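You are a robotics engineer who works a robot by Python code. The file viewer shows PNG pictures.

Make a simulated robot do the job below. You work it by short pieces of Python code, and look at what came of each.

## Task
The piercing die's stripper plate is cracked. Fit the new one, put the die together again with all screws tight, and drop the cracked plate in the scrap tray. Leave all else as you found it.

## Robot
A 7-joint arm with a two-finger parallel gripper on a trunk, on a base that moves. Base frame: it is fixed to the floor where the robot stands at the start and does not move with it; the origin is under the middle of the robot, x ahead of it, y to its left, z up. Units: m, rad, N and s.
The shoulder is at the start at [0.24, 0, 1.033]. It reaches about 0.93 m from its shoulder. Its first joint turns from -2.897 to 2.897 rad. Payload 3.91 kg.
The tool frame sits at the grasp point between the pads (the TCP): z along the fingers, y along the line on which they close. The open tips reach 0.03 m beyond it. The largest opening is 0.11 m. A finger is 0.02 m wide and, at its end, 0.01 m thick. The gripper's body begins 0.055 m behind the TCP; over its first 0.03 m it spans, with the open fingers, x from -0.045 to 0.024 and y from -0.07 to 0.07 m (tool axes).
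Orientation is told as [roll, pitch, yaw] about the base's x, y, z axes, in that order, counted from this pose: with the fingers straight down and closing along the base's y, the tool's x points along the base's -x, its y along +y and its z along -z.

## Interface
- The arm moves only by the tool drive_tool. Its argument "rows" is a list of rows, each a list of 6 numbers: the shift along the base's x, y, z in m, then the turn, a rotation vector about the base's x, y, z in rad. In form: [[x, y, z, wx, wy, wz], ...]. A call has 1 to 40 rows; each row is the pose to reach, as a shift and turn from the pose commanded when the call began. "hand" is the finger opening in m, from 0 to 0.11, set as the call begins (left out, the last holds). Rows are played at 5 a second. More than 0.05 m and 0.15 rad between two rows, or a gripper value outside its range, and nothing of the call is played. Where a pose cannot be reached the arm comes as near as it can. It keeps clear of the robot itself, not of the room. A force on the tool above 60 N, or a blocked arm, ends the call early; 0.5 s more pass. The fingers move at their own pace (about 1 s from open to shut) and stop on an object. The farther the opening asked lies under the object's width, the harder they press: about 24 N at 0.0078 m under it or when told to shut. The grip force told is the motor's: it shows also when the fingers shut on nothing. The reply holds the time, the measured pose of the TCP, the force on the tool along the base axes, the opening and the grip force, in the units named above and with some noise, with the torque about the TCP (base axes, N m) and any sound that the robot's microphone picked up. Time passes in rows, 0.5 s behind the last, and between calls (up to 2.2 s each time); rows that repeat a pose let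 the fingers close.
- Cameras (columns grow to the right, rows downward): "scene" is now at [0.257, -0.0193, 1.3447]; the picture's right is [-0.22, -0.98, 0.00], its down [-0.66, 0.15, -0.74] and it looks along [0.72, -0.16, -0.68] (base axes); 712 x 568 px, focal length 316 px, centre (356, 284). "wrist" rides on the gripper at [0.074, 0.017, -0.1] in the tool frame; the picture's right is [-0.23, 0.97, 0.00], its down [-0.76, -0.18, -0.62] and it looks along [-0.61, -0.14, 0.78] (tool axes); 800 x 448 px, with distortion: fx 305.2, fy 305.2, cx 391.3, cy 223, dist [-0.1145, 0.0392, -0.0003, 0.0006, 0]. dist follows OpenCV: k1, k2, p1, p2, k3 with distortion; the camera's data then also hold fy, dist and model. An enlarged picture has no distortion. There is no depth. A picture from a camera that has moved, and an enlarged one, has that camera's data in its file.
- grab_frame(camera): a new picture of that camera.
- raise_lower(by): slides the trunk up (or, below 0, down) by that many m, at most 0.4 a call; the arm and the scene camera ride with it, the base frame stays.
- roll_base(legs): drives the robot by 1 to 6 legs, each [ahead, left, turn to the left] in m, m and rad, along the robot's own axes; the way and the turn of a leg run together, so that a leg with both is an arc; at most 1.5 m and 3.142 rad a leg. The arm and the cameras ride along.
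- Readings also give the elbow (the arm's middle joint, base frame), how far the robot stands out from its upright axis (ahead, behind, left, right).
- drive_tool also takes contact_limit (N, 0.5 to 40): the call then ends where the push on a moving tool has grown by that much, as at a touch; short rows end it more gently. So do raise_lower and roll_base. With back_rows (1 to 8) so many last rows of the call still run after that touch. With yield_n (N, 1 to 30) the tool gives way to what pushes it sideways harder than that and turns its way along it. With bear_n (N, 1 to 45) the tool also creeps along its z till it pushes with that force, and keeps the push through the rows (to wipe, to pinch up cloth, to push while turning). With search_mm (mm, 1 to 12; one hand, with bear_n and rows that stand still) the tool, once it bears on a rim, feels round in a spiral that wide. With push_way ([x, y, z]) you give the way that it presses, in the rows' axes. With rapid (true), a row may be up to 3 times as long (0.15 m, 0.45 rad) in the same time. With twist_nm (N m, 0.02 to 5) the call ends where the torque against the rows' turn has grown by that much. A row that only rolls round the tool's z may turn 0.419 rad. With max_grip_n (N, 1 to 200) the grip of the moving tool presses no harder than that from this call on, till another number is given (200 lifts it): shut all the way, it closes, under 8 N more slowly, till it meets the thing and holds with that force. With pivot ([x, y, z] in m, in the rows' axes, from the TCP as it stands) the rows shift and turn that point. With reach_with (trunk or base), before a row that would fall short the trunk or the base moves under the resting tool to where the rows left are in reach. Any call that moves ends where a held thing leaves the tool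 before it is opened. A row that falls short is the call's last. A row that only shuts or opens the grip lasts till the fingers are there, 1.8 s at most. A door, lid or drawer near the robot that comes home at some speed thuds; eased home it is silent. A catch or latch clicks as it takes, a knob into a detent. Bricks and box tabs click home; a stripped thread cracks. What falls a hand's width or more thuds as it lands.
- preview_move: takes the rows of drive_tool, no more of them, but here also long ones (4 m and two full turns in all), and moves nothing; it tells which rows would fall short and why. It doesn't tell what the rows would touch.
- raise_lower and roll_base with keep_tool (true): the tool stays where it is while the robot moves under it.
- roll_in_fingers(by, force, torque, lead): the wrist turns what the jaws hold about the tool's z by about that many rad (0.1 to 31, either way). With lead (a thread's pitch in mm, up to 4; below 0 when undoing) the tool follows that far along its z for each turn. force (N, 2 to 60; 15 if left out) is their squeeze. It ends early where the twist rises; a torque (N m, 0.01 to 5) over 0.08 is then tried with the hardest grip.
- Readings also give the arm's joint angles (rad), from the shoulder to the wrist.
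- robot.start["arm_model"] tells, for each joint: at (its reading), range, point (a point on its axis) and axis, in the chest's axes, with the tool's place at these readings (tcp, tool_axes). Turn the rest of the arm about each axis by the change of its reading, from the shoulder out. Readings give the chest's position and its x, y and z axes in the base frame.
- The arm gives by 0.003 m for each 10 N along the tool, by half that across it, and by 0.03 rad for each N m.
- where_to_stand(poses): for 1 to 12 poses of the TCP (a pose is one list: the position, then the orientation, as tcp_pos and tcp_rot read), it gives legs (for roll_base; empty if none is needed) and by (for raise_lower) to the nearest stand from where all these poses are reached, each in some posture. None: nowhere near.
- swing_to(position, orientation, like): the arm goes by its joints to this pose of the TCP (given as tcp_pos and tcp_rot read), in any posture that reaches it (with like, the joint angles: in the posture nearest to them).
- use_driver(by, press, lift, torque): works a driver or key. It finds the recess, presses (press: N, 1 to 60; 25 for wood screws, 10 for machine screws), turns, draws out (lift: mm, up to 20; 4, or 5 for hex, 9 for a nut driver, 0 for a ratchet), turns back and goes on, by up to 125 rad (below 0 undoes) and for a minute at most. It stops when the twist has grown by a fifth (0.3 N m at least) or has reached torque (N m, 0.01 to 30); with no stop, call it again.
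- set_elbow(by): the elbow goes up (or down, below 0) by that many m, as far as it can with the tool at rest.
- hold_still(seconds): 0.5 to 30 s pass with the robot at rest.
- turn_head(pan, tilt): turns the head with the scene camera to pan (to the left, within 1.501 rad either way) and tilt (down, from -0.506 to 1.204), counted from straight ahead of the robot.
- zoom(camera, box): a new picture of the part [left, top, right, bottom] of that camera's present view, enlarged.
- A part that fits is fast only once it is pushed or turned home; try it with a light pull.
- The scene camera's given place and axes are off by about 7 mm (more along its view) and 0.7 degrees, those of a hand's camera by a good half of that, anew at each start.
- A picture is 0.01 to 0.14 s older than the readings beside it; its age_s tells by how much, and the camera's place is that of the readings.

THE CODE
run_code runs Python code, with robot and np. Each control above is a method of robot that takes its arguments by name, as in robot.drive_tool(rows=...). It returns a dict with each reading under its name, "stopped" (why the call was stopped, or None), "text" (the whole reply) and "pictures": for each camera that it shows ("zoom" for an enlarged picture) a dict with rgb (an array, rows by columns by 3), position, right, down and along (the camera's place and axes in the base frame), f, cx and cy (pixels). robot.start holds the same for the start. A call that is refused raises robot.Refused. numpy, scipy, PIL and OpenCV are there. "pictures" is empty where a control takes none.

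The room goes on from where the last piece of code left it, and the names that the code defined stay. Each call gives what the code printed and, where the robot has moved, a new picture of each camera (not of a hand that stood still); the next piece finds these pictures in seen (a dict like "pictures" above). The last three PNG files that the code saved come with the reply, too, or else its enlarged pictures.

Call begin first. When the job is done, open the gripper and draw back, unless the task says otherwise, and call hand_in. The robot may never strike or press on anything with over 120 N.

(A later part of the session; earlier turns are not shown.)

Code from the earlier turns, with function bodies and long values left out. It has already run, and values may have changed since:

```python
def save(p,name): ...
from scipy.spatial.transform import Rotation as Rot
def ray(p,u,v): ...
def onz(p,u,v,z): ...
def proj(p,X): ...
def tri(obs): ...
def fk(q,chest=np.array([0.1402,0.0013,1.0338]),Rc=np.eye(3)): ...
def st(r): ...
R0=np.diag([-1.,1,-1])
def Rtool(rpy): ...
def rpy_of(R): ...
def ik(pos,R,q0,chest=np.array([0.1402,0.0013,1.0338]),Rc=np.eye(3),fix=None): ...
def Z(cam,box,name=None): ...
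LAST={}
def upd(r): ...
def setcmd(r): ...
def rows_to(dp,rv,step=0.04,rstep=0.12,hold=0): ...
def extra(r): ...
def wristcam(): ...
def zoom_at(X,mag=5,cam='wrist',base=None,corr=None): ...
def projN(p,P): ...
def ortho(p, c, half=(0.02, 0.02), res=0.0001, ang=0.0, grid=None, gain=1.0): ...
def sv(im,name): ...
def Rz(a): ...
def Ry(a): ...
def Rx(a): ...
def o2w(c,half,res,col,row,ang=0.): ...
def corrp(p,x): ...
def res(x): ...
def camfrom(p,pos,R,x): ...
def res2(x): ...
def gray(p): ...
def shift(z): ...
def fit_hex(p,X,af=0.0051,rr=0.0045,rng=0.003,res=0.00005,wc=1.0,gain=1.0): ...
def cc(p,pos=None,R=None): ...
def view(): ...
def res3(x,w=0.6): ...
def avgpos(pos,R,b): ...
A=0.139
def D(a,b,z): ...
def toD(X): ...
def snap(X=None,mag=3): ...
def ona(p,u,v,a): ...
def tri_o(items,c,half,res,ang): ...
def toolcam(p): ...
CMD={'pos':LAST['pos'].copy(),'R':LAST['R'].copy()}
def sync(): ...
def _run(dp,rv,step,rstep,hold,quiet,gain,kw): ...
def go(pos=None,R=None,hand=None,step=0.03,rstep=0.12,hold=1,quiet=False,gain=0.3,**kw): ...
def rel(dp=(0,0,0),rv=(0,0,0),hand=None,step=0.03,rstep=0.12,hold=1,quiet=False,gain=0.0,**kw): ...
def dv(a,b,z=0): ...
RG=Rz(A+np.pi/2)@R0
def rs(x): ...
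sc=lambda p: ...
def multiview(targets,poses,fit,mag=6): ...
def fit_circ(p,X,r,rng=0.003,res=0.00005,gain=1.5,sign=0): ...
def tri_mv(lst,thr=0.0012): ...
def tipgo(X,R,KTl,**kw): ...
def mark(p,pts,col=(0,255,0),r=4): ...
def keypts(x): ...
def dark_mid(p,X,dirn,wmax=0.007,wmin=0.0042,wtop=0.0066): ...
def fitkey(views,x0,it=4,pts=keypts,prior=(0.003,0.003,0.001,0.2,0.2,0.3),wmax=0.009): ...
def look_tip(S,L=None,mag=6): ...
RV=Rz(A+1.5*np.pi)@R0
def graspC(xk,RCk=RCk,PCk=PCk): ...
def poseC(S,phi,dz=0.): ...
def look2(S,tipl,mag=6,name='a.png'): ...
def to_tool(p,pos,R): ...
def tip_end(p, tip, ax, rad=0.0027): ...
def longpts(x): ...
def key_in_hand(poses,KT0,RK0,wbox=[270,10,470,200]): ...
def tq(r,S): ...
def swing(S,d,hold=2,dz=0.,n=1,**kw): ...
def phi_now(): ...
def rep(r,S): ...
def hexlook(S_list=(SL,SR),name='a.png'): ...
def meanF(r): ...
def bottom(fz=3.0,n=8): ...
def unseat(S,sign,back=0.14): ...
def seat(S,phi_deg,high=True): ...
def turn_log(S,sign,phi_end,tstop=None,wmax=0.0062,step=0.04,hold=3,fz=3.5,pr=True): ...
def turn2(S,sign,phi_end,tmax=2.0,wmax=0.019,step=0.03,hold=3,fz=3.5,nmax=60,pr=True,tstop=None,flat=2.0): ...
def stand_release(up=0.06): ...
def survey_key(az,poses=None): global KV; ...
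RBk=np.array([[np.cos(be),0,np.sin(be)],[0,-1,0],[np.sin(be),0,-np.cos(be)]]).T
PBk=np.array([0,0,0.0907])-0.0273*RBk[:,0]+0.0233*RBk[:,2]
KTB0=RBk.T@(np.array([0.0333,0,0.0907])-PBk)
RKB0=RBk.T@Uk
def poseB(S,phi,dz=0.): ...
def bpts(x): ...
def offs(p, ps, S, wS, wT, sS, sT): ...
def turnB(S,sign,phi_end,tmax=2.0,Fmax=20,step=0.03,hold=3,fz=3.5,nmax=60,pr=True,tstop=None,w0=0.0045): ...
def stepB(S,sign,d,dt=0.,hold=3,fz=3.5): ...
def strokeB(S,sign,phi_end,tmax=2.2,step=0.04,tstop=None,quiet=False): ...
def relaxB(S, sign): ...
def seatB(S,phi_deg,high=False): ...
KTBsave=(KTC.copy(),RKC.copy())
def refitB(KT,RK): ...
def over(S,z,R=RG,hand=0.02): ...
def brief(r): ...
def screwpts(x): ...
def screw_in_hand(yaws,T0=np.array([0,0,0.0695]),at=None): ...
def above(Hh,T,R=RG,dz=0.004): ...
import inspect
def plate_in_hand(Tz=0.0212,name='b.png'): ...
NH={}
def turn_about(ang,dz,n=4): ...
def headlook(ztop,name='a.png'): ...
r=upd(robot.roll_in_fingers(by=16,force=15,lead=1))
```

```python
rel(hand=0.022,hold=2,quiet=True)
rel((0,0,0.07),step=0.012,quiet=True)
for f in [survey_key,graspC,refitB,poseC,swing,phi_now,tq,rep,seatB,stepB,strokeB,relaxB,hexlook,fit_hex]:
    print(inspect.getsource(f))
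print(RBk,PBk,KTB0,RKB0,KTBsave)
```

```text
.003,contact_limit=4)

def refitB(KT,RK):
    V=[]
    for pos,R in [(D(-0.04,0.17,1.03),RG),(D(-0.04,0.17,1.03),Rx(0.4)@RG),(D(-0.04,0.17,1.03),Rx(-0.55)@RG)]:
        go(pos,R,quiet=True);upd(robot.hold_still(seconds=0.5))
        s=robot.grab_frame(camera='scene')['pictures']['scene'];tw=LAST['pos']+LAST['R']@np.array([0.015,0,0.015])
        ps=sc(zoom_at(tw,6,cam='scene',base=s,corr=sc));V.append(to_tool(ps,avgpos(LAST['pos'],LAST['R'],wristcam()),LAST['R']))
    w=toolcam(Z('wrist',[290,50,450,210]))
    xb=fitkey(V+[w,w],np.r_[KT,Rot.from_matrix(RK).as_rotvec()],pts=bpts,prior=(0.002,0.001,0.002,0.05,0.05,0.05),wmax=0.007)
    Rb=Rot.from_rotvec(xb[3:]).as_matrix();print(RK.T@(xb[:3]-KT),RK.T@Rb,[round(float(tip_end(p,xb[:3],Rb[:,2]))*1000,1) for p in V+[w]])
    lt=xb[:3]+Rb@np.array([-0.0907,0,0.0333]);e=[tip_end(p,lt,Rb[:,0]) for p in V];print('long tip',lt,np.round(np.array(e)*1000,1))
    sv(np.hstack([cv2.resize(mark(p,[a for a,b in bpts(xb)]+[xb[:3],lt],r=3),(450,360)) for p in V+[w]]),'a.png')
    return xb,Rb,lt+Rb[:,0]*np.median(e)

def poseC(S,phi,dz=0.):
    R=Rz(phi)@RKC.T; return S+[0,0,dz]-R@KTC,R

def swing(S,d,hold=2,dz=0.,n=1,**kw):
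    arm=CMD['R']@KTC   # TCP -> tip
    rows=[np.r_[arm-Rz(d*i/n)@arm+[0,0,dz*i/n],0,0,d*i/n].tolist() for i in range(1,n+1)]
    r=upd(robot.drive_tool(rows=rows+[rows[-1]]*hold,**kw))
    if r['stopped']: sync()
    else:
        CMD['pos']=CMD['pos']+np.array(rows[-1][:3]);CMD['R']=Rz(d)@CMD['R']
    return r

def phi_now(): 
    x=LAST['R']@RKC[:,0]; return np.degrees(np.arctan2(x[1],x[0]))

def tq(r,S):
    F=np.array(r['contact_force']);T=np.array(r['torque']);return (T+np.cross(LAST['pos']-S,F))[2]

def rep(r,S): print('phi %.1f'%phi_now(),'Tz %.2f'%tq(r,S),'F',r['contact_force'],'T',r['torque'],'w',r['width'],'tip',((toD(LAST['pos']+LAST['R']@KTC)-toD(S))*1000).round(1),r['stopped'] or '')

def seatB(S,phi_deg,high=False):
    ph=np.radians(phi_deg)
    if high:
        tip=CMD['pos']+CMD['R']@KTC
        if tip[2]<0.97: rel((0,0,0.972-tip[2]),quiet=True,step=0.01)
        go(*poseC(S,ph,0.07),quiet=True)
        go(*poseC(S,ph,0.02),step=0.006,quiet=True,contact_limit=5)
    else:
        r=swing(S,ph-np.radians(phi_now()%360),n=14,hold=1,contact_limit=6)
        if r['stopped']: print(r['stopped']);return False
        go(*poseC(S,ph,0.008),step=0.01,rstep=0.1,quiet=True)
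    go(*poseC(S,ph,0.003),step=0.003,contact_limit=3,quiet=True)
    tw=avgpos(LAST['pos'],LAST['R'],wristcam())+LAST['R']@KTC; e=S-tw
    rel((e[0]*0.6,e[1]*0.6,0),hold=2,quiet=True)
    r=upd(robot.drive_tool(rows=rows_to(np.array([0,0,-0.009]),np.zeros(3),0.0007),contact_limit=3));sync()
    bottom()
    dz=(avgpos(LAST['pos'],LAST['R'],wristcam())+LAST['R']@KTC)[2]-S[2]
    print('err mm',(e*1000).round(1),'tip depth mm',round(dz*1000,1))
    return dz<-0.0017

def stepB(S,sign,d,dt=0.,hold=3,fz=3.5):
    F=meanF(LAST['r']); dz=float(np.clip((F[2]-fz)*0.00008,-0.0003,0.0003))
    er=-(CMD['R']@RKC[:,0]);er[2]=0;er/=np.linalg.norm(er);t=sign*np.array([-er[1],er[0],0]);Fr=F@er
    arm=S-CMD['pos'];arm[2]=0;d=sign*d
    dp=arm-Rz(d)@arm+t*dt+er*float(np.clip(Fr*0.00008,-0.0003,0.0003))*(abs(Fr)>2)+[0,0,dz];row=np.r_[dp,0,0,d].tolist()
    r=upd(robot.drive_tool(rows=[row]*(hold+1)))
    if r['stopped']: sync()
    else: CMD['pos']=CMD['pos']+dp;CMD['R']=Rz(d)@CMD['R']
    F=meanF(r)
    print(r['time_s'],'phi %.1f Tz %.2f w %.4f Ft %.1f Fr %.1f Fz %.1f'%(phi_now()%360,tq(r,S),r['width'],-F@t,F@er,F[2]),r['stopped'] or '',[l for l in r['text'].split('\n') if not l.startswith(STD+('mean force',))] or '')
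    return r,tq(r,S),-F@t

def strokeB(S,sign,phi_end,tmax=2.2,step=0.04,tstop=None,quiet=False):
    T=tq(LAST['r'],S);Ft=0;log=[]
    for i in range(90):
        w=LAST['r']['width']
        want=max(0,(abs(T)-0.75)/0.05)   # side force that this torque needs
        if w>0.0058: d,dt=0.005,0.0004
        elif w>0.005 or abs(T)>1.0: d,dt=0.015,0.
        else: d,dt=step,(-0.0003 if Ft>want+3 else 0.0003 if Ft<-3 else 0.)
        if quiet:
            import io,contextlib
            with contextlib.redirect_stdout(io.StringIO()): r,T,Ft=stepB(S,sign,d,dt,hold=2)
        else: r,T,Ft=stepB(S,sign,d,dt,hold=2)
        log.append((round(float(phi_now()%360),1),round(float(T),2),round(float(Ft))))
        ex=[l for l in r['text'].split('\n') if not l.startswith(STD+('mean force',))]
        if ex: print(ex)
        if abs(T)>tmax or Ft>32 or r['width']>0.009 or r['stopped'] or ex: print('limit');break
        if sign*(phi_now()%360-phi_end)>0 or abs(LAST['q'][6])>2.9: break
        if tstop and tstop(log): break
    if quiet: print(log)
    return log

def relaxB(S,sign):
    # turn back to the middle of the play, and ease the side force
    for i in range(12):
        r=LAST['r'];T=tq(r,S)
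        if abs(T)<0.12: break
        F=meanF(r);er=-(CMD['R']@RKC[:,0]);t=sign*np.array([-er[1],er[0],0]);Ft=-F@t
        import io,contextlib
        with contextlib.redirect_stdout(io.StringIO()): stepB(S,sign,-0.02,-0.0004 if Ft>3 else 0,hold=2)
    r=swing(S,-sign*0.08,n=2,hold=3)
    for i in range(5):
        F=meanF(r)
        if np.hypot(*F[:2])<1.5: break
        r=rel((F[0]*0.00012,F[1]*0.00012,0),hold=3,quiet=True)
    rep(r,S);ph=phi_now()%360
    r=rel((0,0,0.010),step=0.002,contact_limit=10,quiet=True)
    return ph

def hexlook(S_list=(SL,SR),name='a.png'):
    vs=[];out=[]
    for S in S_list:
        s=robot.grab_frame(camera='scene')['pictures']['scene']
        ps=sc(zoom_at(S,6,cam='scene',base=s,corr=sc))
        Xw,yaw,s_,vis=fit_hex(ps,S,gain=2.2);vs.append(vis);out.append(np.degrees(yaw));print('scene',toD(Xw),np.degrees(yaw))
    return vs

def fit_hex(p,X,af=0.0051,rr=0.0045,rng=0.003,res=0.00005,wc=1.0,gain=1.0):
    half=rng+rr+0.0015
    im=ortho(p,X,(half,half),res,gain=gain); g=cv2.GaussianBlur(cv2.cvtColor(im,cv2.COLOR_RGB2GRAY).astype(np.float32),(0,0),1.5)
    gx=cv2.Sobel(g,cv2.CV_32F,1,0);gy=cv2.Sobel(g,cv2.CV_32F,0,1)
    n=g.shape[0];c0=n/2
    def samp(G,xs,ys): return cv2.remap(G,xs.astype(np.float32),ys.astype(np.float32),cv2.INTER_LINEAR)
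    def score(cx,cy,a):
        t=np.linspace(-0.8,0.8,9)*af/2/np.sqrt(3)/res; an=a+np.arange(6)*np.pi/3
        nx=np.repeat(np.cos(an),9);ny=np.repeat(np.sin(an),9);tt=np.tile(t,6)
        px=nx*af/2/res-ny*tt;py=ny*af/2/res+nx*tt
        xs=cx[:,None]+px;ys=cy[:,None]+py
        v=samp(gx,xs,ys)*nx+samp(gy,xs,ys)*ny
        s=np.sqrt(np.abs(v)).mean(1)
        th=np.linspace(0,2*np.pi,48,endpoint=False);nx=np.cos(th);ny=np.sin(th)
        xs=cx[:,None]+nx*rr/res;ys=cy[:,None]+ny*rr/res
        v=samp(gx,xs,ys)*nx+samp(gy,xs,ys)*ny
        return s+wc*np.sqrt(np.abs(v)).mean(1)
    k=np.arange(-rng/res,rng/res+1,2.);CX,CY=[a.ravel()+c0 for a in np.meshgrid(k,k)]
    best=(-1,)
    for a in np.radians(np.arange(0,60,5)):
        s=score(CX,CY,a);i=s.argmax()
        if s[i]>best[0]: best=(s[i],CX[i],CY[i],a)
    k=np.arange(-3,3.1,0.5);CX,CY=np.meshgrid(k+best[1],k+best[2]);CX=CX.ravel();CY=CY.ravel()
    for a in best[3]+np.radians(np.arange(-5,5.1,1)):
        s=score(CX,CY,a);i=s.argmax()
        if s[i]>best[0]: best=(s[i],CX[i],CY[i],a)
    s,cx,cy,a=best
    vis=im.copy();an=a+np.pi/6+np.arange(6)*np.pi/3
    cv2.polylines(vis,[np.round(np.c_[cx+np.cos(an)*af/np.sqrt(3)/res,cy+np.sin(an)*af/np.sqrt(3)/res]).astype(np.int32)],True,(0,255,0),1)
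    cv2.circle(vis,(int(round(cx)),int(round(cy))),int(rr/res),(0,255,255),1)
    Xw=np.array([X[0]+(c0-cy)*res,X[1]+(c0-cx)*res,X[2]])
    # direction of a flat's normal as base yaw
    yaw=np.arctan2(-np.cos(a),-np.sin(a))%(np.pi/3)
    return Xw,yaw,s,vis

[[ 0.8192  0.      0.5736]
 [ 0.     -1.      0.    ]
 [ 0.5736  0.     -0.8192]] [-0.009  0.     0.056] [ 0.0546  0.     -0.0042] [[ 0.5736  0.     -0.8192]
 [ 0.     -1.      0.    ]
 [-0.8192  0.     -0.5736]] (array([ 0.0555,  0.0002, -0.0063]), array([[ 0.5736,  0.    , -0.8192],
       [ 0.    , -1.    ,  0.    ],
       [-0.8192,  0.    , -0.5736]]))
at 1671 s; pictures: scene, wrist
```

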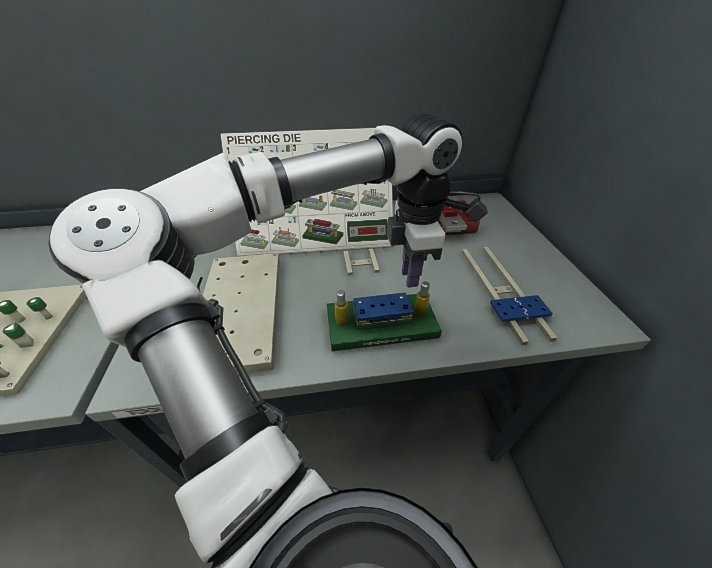

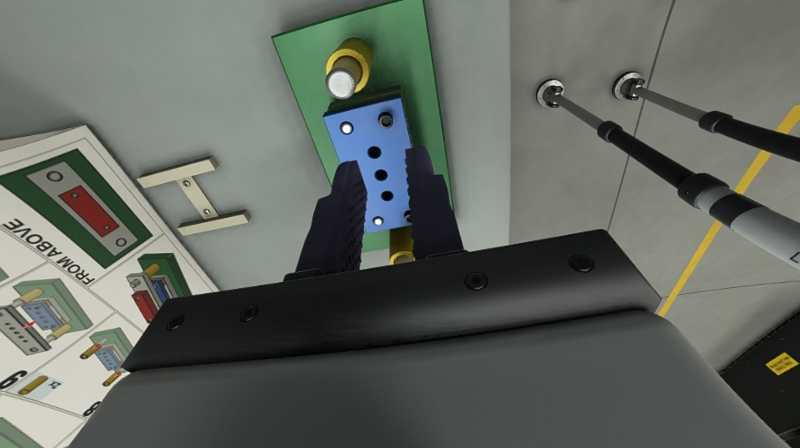

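```python
T=dict(L=D(-0.0149,0.0428,0.9038),R=D(-0.0142,-0.0433,0.9038))
poses=[(D(-0.015,-0.02,0.985),RG),(D(-0.015,0.005,0.985),RG),(D(-0.015,0.0,0.99),Rz(A+np.pi/2-0.6)@R0),(D(-0.015,0.0,0.99),Rz(A+np.pi/2+0.6)@R0),(D(-0.0,0.0,0.99),Rz(A+np.pi)@R0)]
rel(hand=0.08,hold=1,quiet=True)
mv=multiview(T,poses,lambda p,X,k:fit_hex(p,X,gain=2.2),mag=6)
for k in T:
    X,e=tri_mv(mv[k]);NH[k]=X;print(k,toD(X),e,[np.round(toD(rr[0])[:2],4).tolist() for p,rr in mv[k]],[round(np.degrees(rr[1]),1) for p,rr in mv[k]])
```

```text
L [-0.0149  0.0429  0.9045] [0.0003, 0.0002, 0.0006, 0.0009, 0.0004] [[-0.0147, 0.0431], [-0.0149, 0.0435], [-0.0142, 0.0436], [-0.0158, 0.043], [-0.0148, 0.0432]] [np.float64(26.0), np.float64(26.0), np.float64(26.0), np.float64(26.0), np.float64(28.0)]
R [-0.0144 -0.043   0.9038] [0.0003, 0.0001, 0.0006, 0.0009, 0.0004] [[-0.0143, -0.0433], [-0.0145, -0.043], [-0.0138, -0.0427], [-0.0152, -0.0433], [-0.014, -0.0428]] [np.float64(7.0), np.float64(7.0), np.float64(7.0), np.float64(7.0), np.float64(8.0)]
at 1683 s; pictures: scene, wrist, a.png
```

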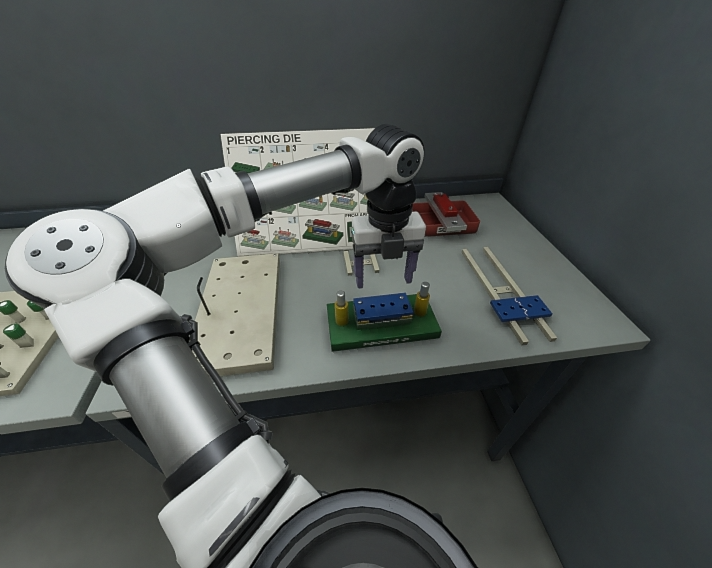

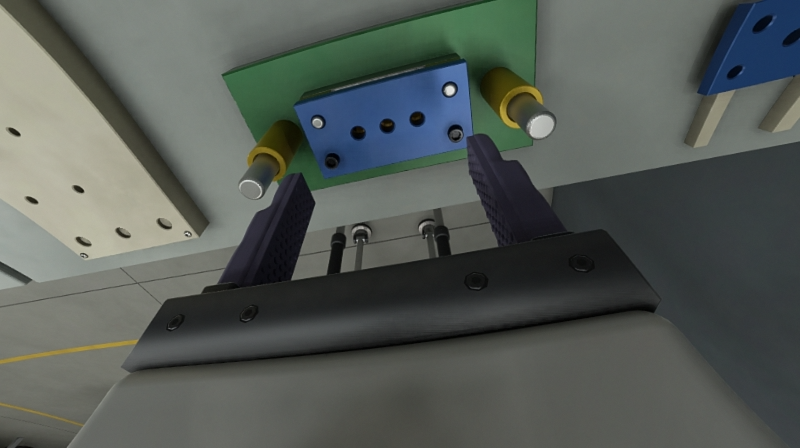

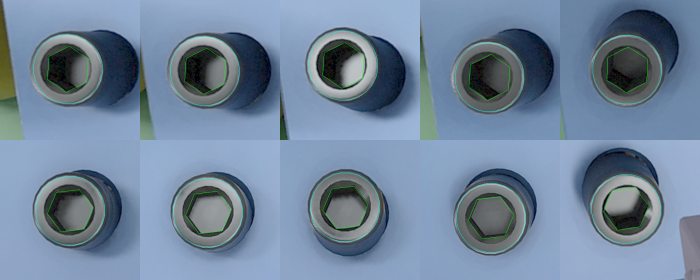

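```python
SL=D(-0.0149,0.0431,0.9035);SR=D(-0.0144,-0.0431,0.9035)
HEX0=dict(L=26.2,R=7.2)
go(D(0.03,0.2,1.04),Rz(A+1.25*np.pi)@R0,quiet=True)
go(D(0.06,0.37,1.03),RV,quiet=True)
xk,Rk=survey_key(A)
print(LAST['q'])
RC_=Rk@RBk;PC_=xk[:3]+Rk@PBk;print(toD(PC_),RC_)
```

```text
n 67 rms mm 0.3634354860491335
[0.0565 0.3546 0.8453] [[ 0.9982  0.0359  0.0477]
 [-0.0363  0.9993  0.0081]
 [-0.0474 -0.0098  0.9988]]
[-1.33   1.95   1.56   1.398  1.201  1.646 -2.265]
[0.0502 0.3554 0.9016] [[ 0.8404  0.1029  0.5321]
 [ 0.0922 -0.9946  0.0468]
 [ 0.5341  0.0098 -0.8454]]
at 1697 s; pictures: scene, wrist, a.png
```

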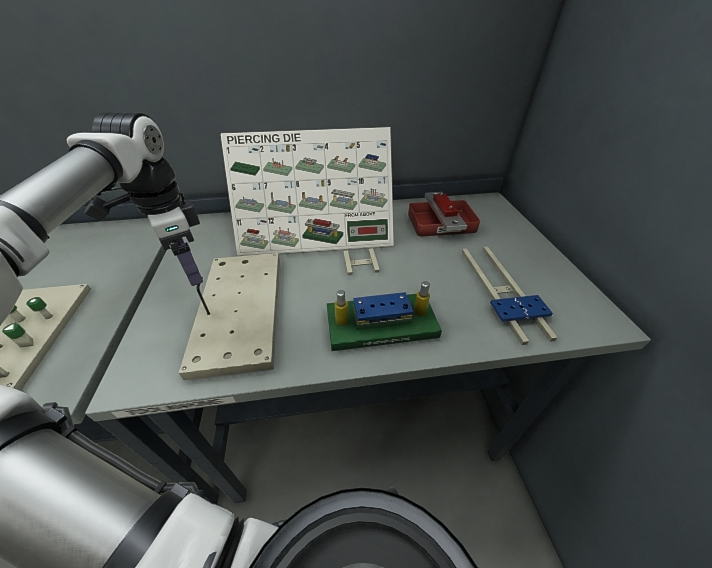

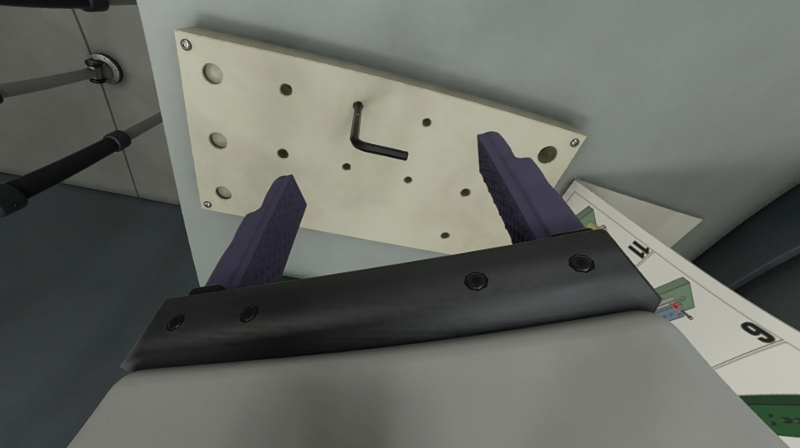

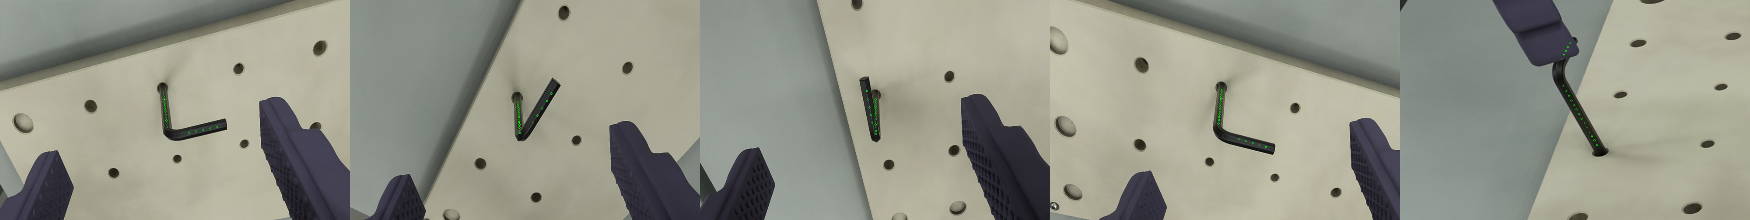

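```python
go(D(0.05,0.355,1.02),Rz(A+1.3*np.pi)@R0,hand=0.022,quiet=True)
go(D(0.05,0.355,1.01),Rz(A+np.pi)@R0,quiet=True)
rv=Rot.from_matrix(RC_@CMD['R'].T).as_rotvec()
pv=robot.preview_move(rows=[np.r_[PC_+[0,0,0.07]-CMD['pos'],rv].tolist(),np.r_[PC_-CMD['pos'],rv].tolist()]);print(pv['text'])
print(LAST['q'])
```

```text
every row is in reach
[-1.396  1.827  1.368  1.511  1.319  1.78  -0.311]
at 1702 s; pictures: scene, wrist
```

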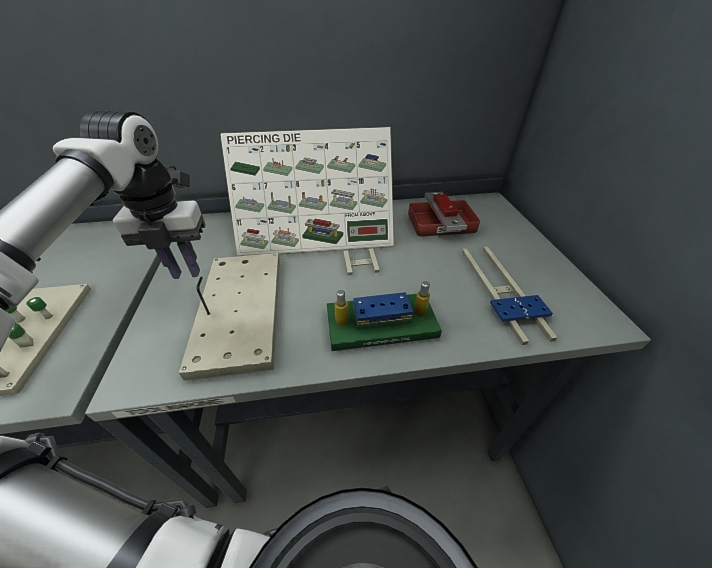

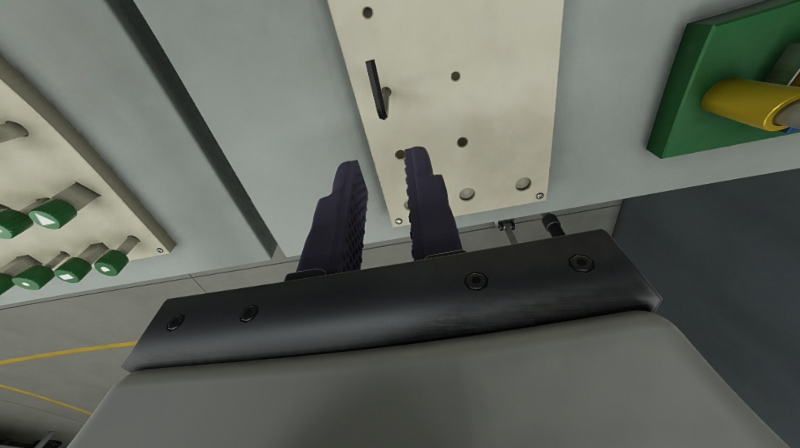

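```python
graspC(xk,RBk,PBk)
w=Z('wrist',[290,50,490,250]);sv((255*(np.asarray(w['rgb'])/255.)**(1/1.6)).astype(np.uint8),'a.png')
```

```text
t 1703.8 D [0.049  0.3565 0.9717] rot [0.012, 0.563, -3.031] err [-1.3  0.9  0.1] F [-0.4, -0.6, -0.4] T [0.0, 0.01, 0.0] w 0.0215 g 0.0 stop None
t 1705.0 D [0.0514 0.3546 0.9418] rot [0.012, 0.561, -3.032] err [ 1.3 -0.7  0.2] F [0.2, 0.7, 0.6] T [0.0, -0.01, -0.01] w 0.0215 g 0.1 stop None
t 1706.8 D [0.0515 0.3568 0.9112] rot [0.012, 0.561, -3.031] err [ 1.1  1.5 -0.4] F [0.4, 0.8, 0.1] T [0.0, -0.01, -0.03] w 0.0215 g 0.0 stop None
t 1708.1 D [0.0482 0.3546 0.9021] rot [0.012, 0.561, -3.031] err [-1.8 -1.1  0.5] F [0.2, -0.6, 0.9] T [0.0, -0.04, -0.01] w 0.0215 g 0.1 stop None
at 1708 s; pictures: scene, wrist, a.png
```

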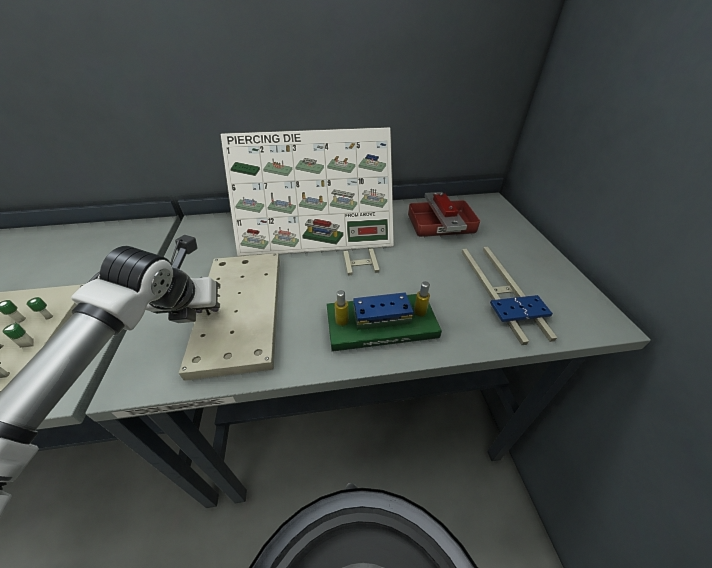

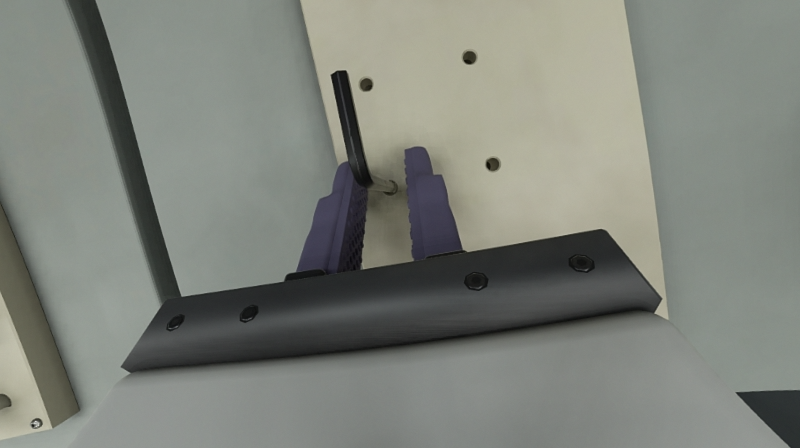

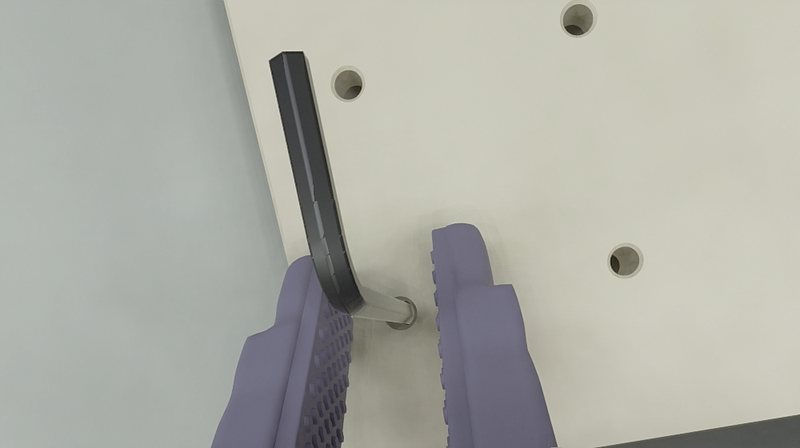

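```python
rel(dv(0.0012,0.0006,-0.0003),hold=2)
rel(hand=0.0,hold=6)
rel(Rk[:,2]*0.012,step=0.002,contact_limit=5)
rel(Rk[:,2]*0.02,step=0.004,contact_limit=5)
rel((0,0,0.07),step=0.015)
go(D(0.0,0.27,1.04),Rz(A+0.8*np.pi)@R0,quiet=True)
xb,Rb,LT=refitB(*KTBsave)
print(xb[:3],Rb)
```

```text
t 1708.8 D [0.05   0.3557 0.9017] rot [0.012, 0.561, -3.031] err [-0.8 -0.2  0.2] F [0.6, 0.4, -0.1] T [-0.01, 0.0, 0.0] w 0.0215 g 0.1 stop None
   ! mean force: [-0.08, 0.02, 0.13]
t 1710.8 D [0.05   0.3558 0.9017] rot [0.012, 0.561, -3.031] err [-0.8 -0.1  0.2] F [-0.3, -0.1, -0.1] T [-0.02, -0.03, 0.02] w 0.0042 g 23.9 stop None
   ! mean force: [-0.24, -0.05, 0.17]
t 1712.5 D [0.0521 0.3553 0.9123] rot [0.012, 0.561, -3.031] err [ 0.8 -0.5 -1.1] F [0.0, 0.3, 0.1] T [0.03, 0.02, 0.03] w 0.0042 g 24.2 stop None
t 1713.9 D [0.0524 0.3566 0.9331] rot [0.012, 0.563, -3.031] err [-0.1  0.6 -0.3] F [1.1, 0.1, -0.2] T [0.0, 0.03, 0.0] w 0.0042 g 24.3 stop None
t 1715.3 D [0.053  0.3551 1.0056] rot [0.01, 0.561, -3.032] err [ 0.7 -0.8  2.2] F [0.0, 0.5, -0.9] T [0.0, 0.0, -0.01] w 0.0042 g 23.4 stop None
n 40 rms mm 0.21470578447428096
[-0.005   0.0008 -0.0009] [[ 0.9997 -0.0175  0.0156]
 [ 0.0176  0.9998 -0.006 ]
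 [-0.0155  0.0063  0.9999]] [-0.5, -1.2, -0.5, -3.1]
long tip [-0.0268  0.0013  0.0522] [ 0.2 -0.3 -0.2]
[ 0.0533 -0.0005 -0.0017] [[ 0.5861 -0.0152 -0.8101]
 [-0.0176 -0.9998  0.006 ]
 [-0.81    0.0108 -0.5863]]
at 1724 s; pictures: scene, wrist, a.png
```

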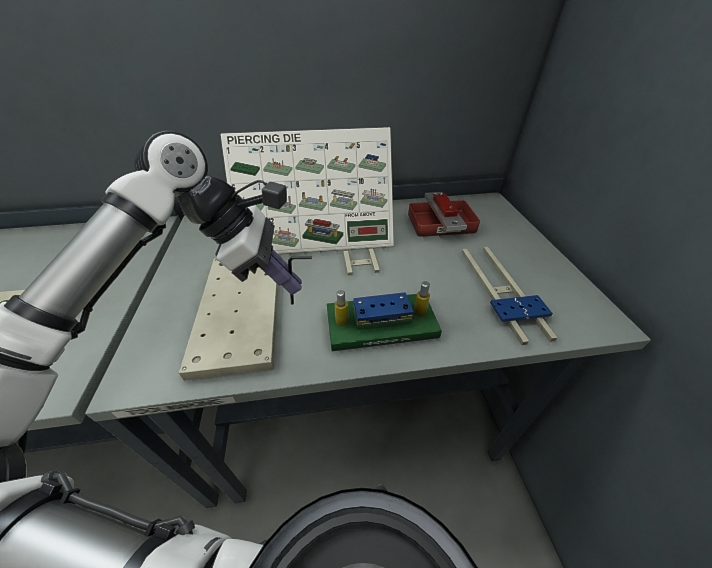

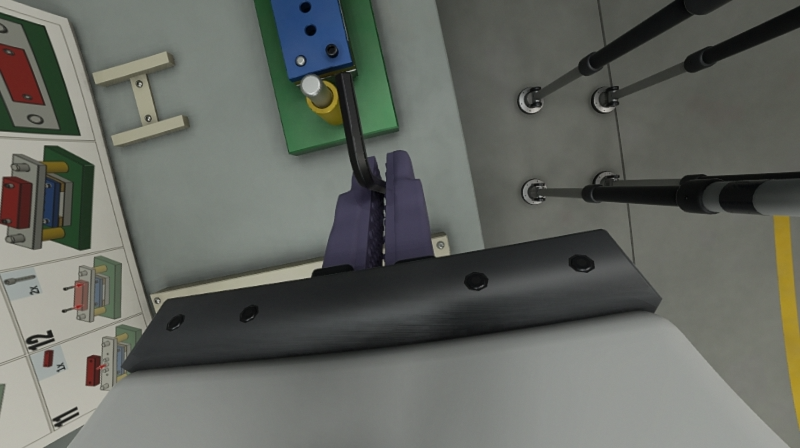

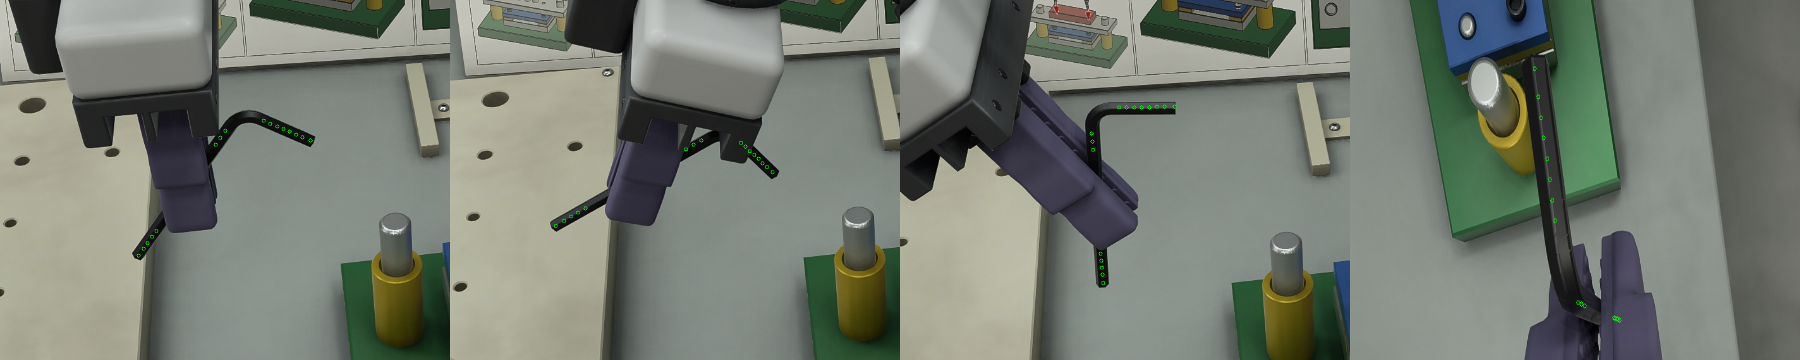

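```python
c_,s_=0.5861,0.8102
RKC=np.array([[c_,0,-s_],[0,-1,0],[-s_,0,-c_]]);KTC=xb[:3]-Rb[:,2]*0.0007;KTC[1]=-0.0002
print(KTC)
LTB=LT.copy();RbB=Rb.copy()
go(D(-0.04,0.05,1.05),RG,quiet=True)
upd(robot.roll_base(legs=[[-0.06,0,0]]));sync();brief(LAST['r']);print(LAST['r']['robot x, y, heading'],LAST['q'])
P_,R_=poseC(SR,np.radians(217),0.07);print(toD(P_))
rv=Rot.from_matrix(R_@CMD['R'].T).as_rotvec();print(rv)
pv=robot.preview_move(rows=[np.r_[P_-CMD['pos'],rv].tolist(),np.r_[P_-[0,0,0.07]-CMD['pos'],rv].tolist()]);print(pv['text'])
```

```text
[ 0.0539 -0.0002 -0.0013]
[] [-0.0998  0.059   1.0509] [-0.004, 0.0, 1.712] 0.0042 24.1 [-0.3, 0.0, -1.4] [0.01, 0.0, 0.0] 1726.8
[-0.0578, 0.0013, -0.0] [-1.107  2.005  1.216  1.969  1.033  1.698  0.454]
[ 0.014  -0.0271  1.0164]
[ 0.9142 -0.3737 -0.9809]
every row is in reach
at 1727 s; pictures: scene, wrist
```

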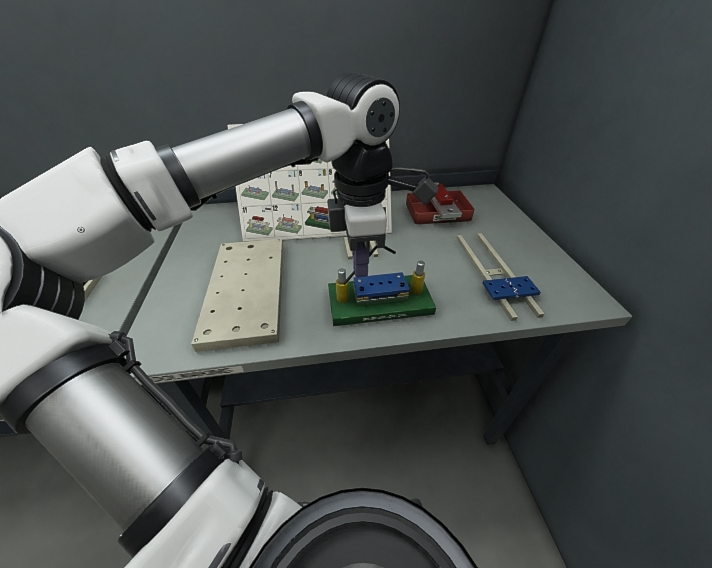

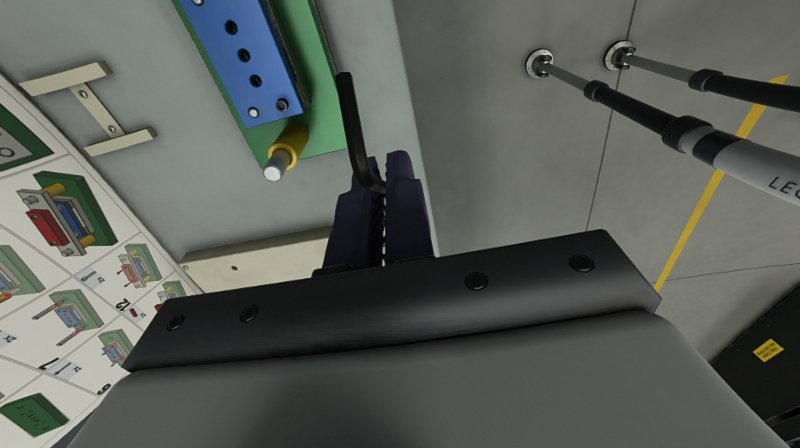

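```python
go(*poseC(SR,np.radians(217),0.10),quiet=True)
go(*poseC(SR,np.radians(217),0.06),step=0.01,quiet=True)
go(*poseC(SR,np.radians(217),0.02),step=0.006,contact_limit=5)
go(*poseC(SR,np.radians(217),0.003),step=0.003,contact_limit=3)
print(LAST['q'])
p,ps=look2(SR,KTC)
```

```text
t 1733.2 D [ 0.0132 -0.0264  0.9656] rot [0.008, -0.947, 0.644] err [-0.9  0.5 -0.8] F [-0.6, -0.5, -1.1] T [-0.01, 0.0, 0.02] w 0.0042 g 24.1 stop None
t 1734.7 D [ 0.0145 -0.0263  0.9501] rot [-0.005, -0.944, 0.645] err [0.4 0.8 0.7] F [0.1, -0.5, 0.0] T [0.01, 0.01, 0.0] w 0.0042 g 23.7 stop None
[-0.614  1.944  1.686  2.068  2.115  1.761  1.068]
tip-S [-0.1815  1.1116  3.4555]
at 1735 s; pictures: scene, wrist, a.png
```

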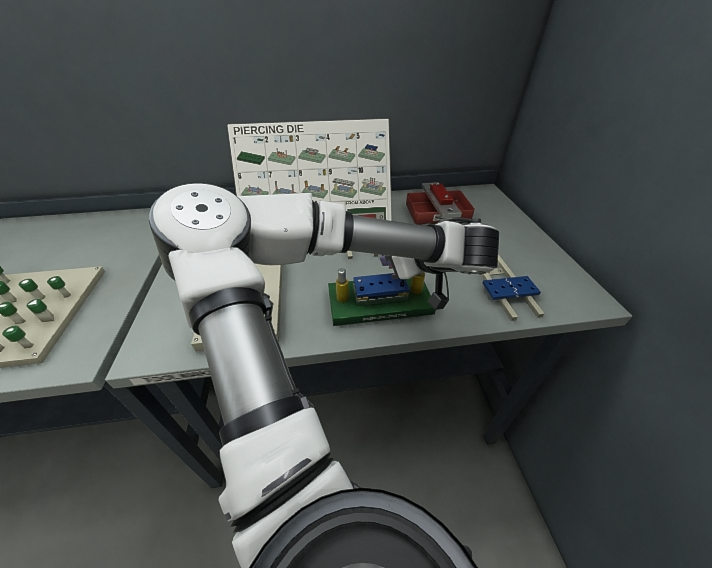

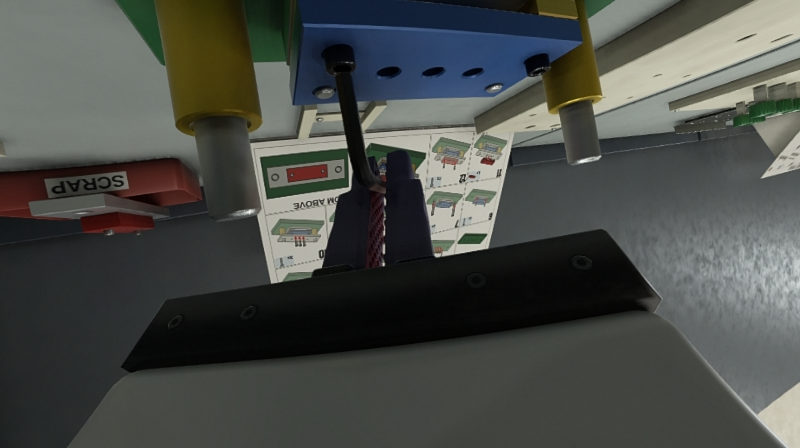

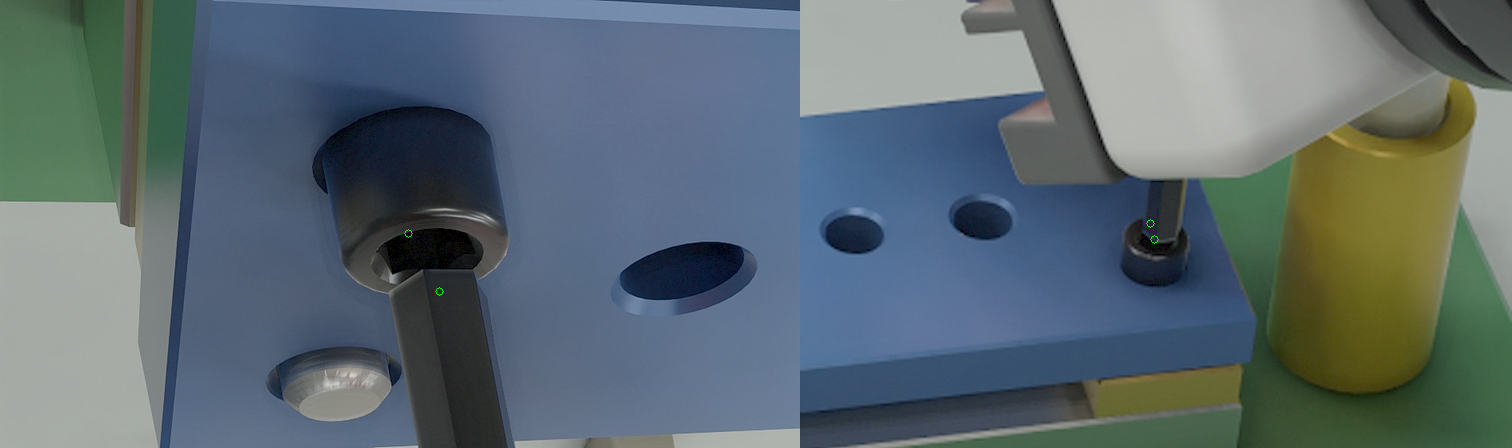

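```python
d=offs(p,ps,SR,(427,256),(438,291),(1155,240),(1160,235))
s=robot.grab_frame(camera='scene')['pictures']['scene']
p2=sc(zoom_at(SR+[0,0,0.001],30,cam='scene',base=s,corr=sc));sv((255*(np.asarray(p2['rgb'])/255.)**(1/2.0)).astype(np.uint8),'a.png')
```

```text
tip-S (die) mm [-1.69 -0.13  2.71] [0.0002, 0.0002]
at 1735 s; pictures: a.png
```

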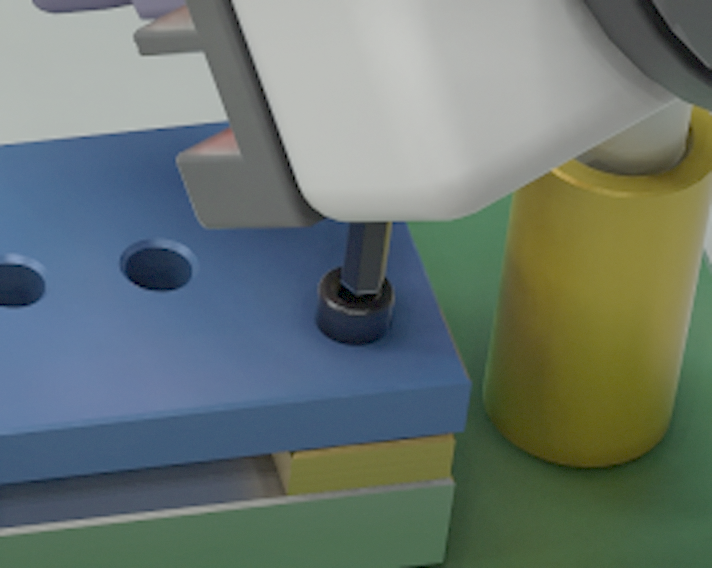

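```python
rel(dv(0.0016,0.0002,-0.0005),hold=3)
p,ps=look2(SR,KTC)
```

```text
t 1735.6 D [ 0.0146 -0.0282  0.9483] rot [-0.004, -0.941, 0.642] err [-1.  -1.7 -0.8] F [0.6, -0.5, 0.2] T [0.01, 0.02, 0.0] w 0.0042 g 23.8 stop None
   ! mean force: [-0.06, 0.08, -0.14]
tip-S [ 0.5946 -0.2974  1.7164]
at 1736 s; pictures: scene, wrist, a.png
```

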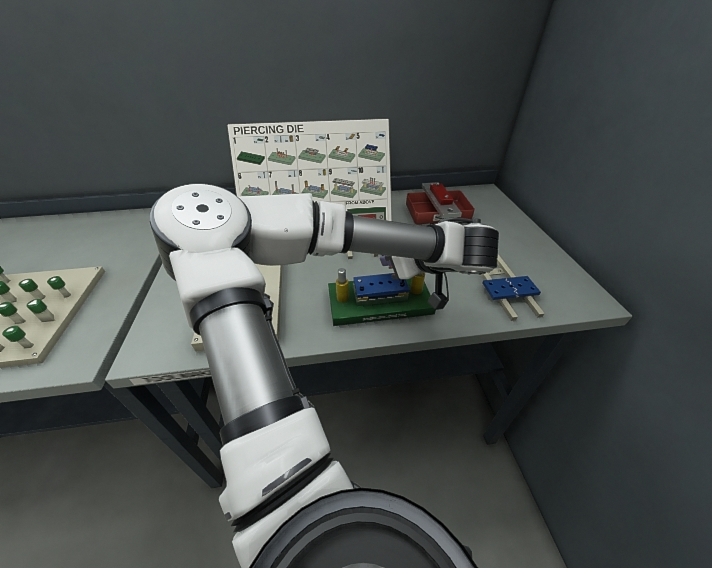

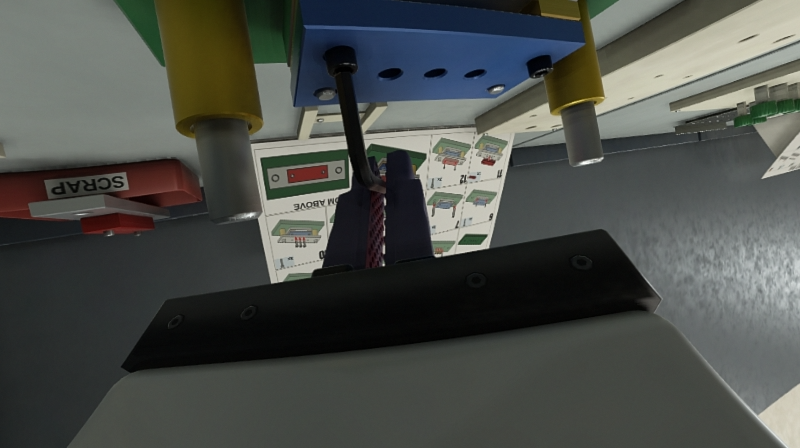

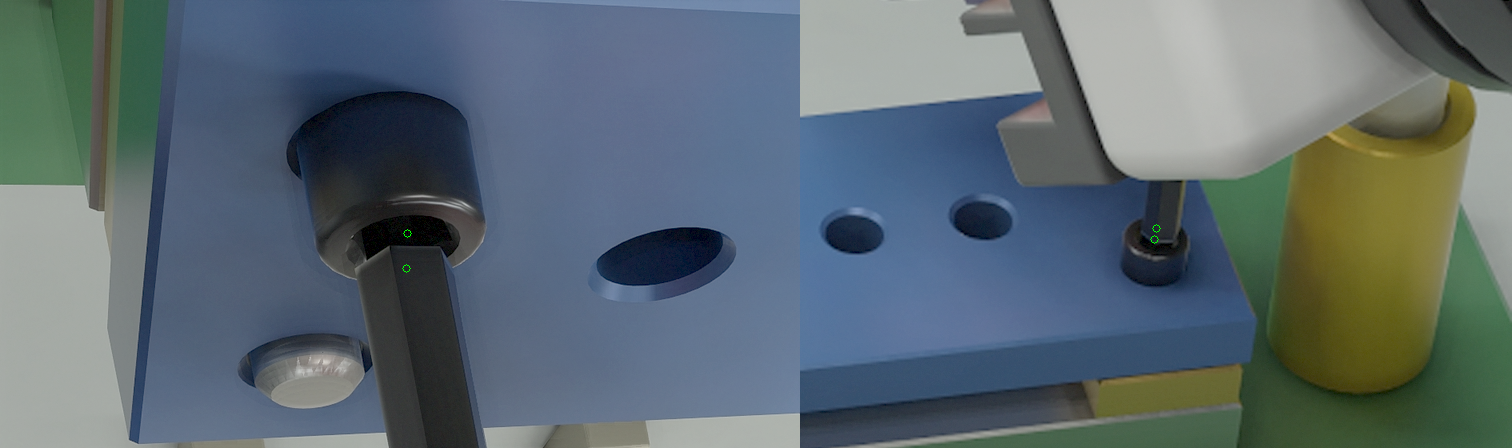

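```python
d=offs(p,ps,SR,(403,241),(405,268),(1155,240),(1159,235))
rel((-d[0],-d[1],0),hold=2)
r=upd(robot.drive_tool(rows=rows_to(np.array([0,0,-0.008]),np.zeros(3),0.0007),contact_limit=3));sync()
bottom()
p,ps=look2(SR,KTC)
```

```text
tip-S (die) mm [-0.71 -0.31  1.77] [0.0001, 0.0001]
t 1736.3 D [ 0.0152 -0.0275  0.9482] rot [-0.004, -0.941, 0.645] err [-1.1 -1.3 -0.9] F [0.9, -0.3, 0.0] T [0.0, -0.04, -0.01] w 0.0042 g 24.1 stop None
   ! mean force: [-0.04, 0.16, -0.43]
bottom 2 [-2.18 -0.45  3.77] [ 0.7092 -0.0733  0.9456]
tip-S [ 2.0967  0.3479 -0.2482]
at 1741 s; pictures: scene, wrist, a.png
```

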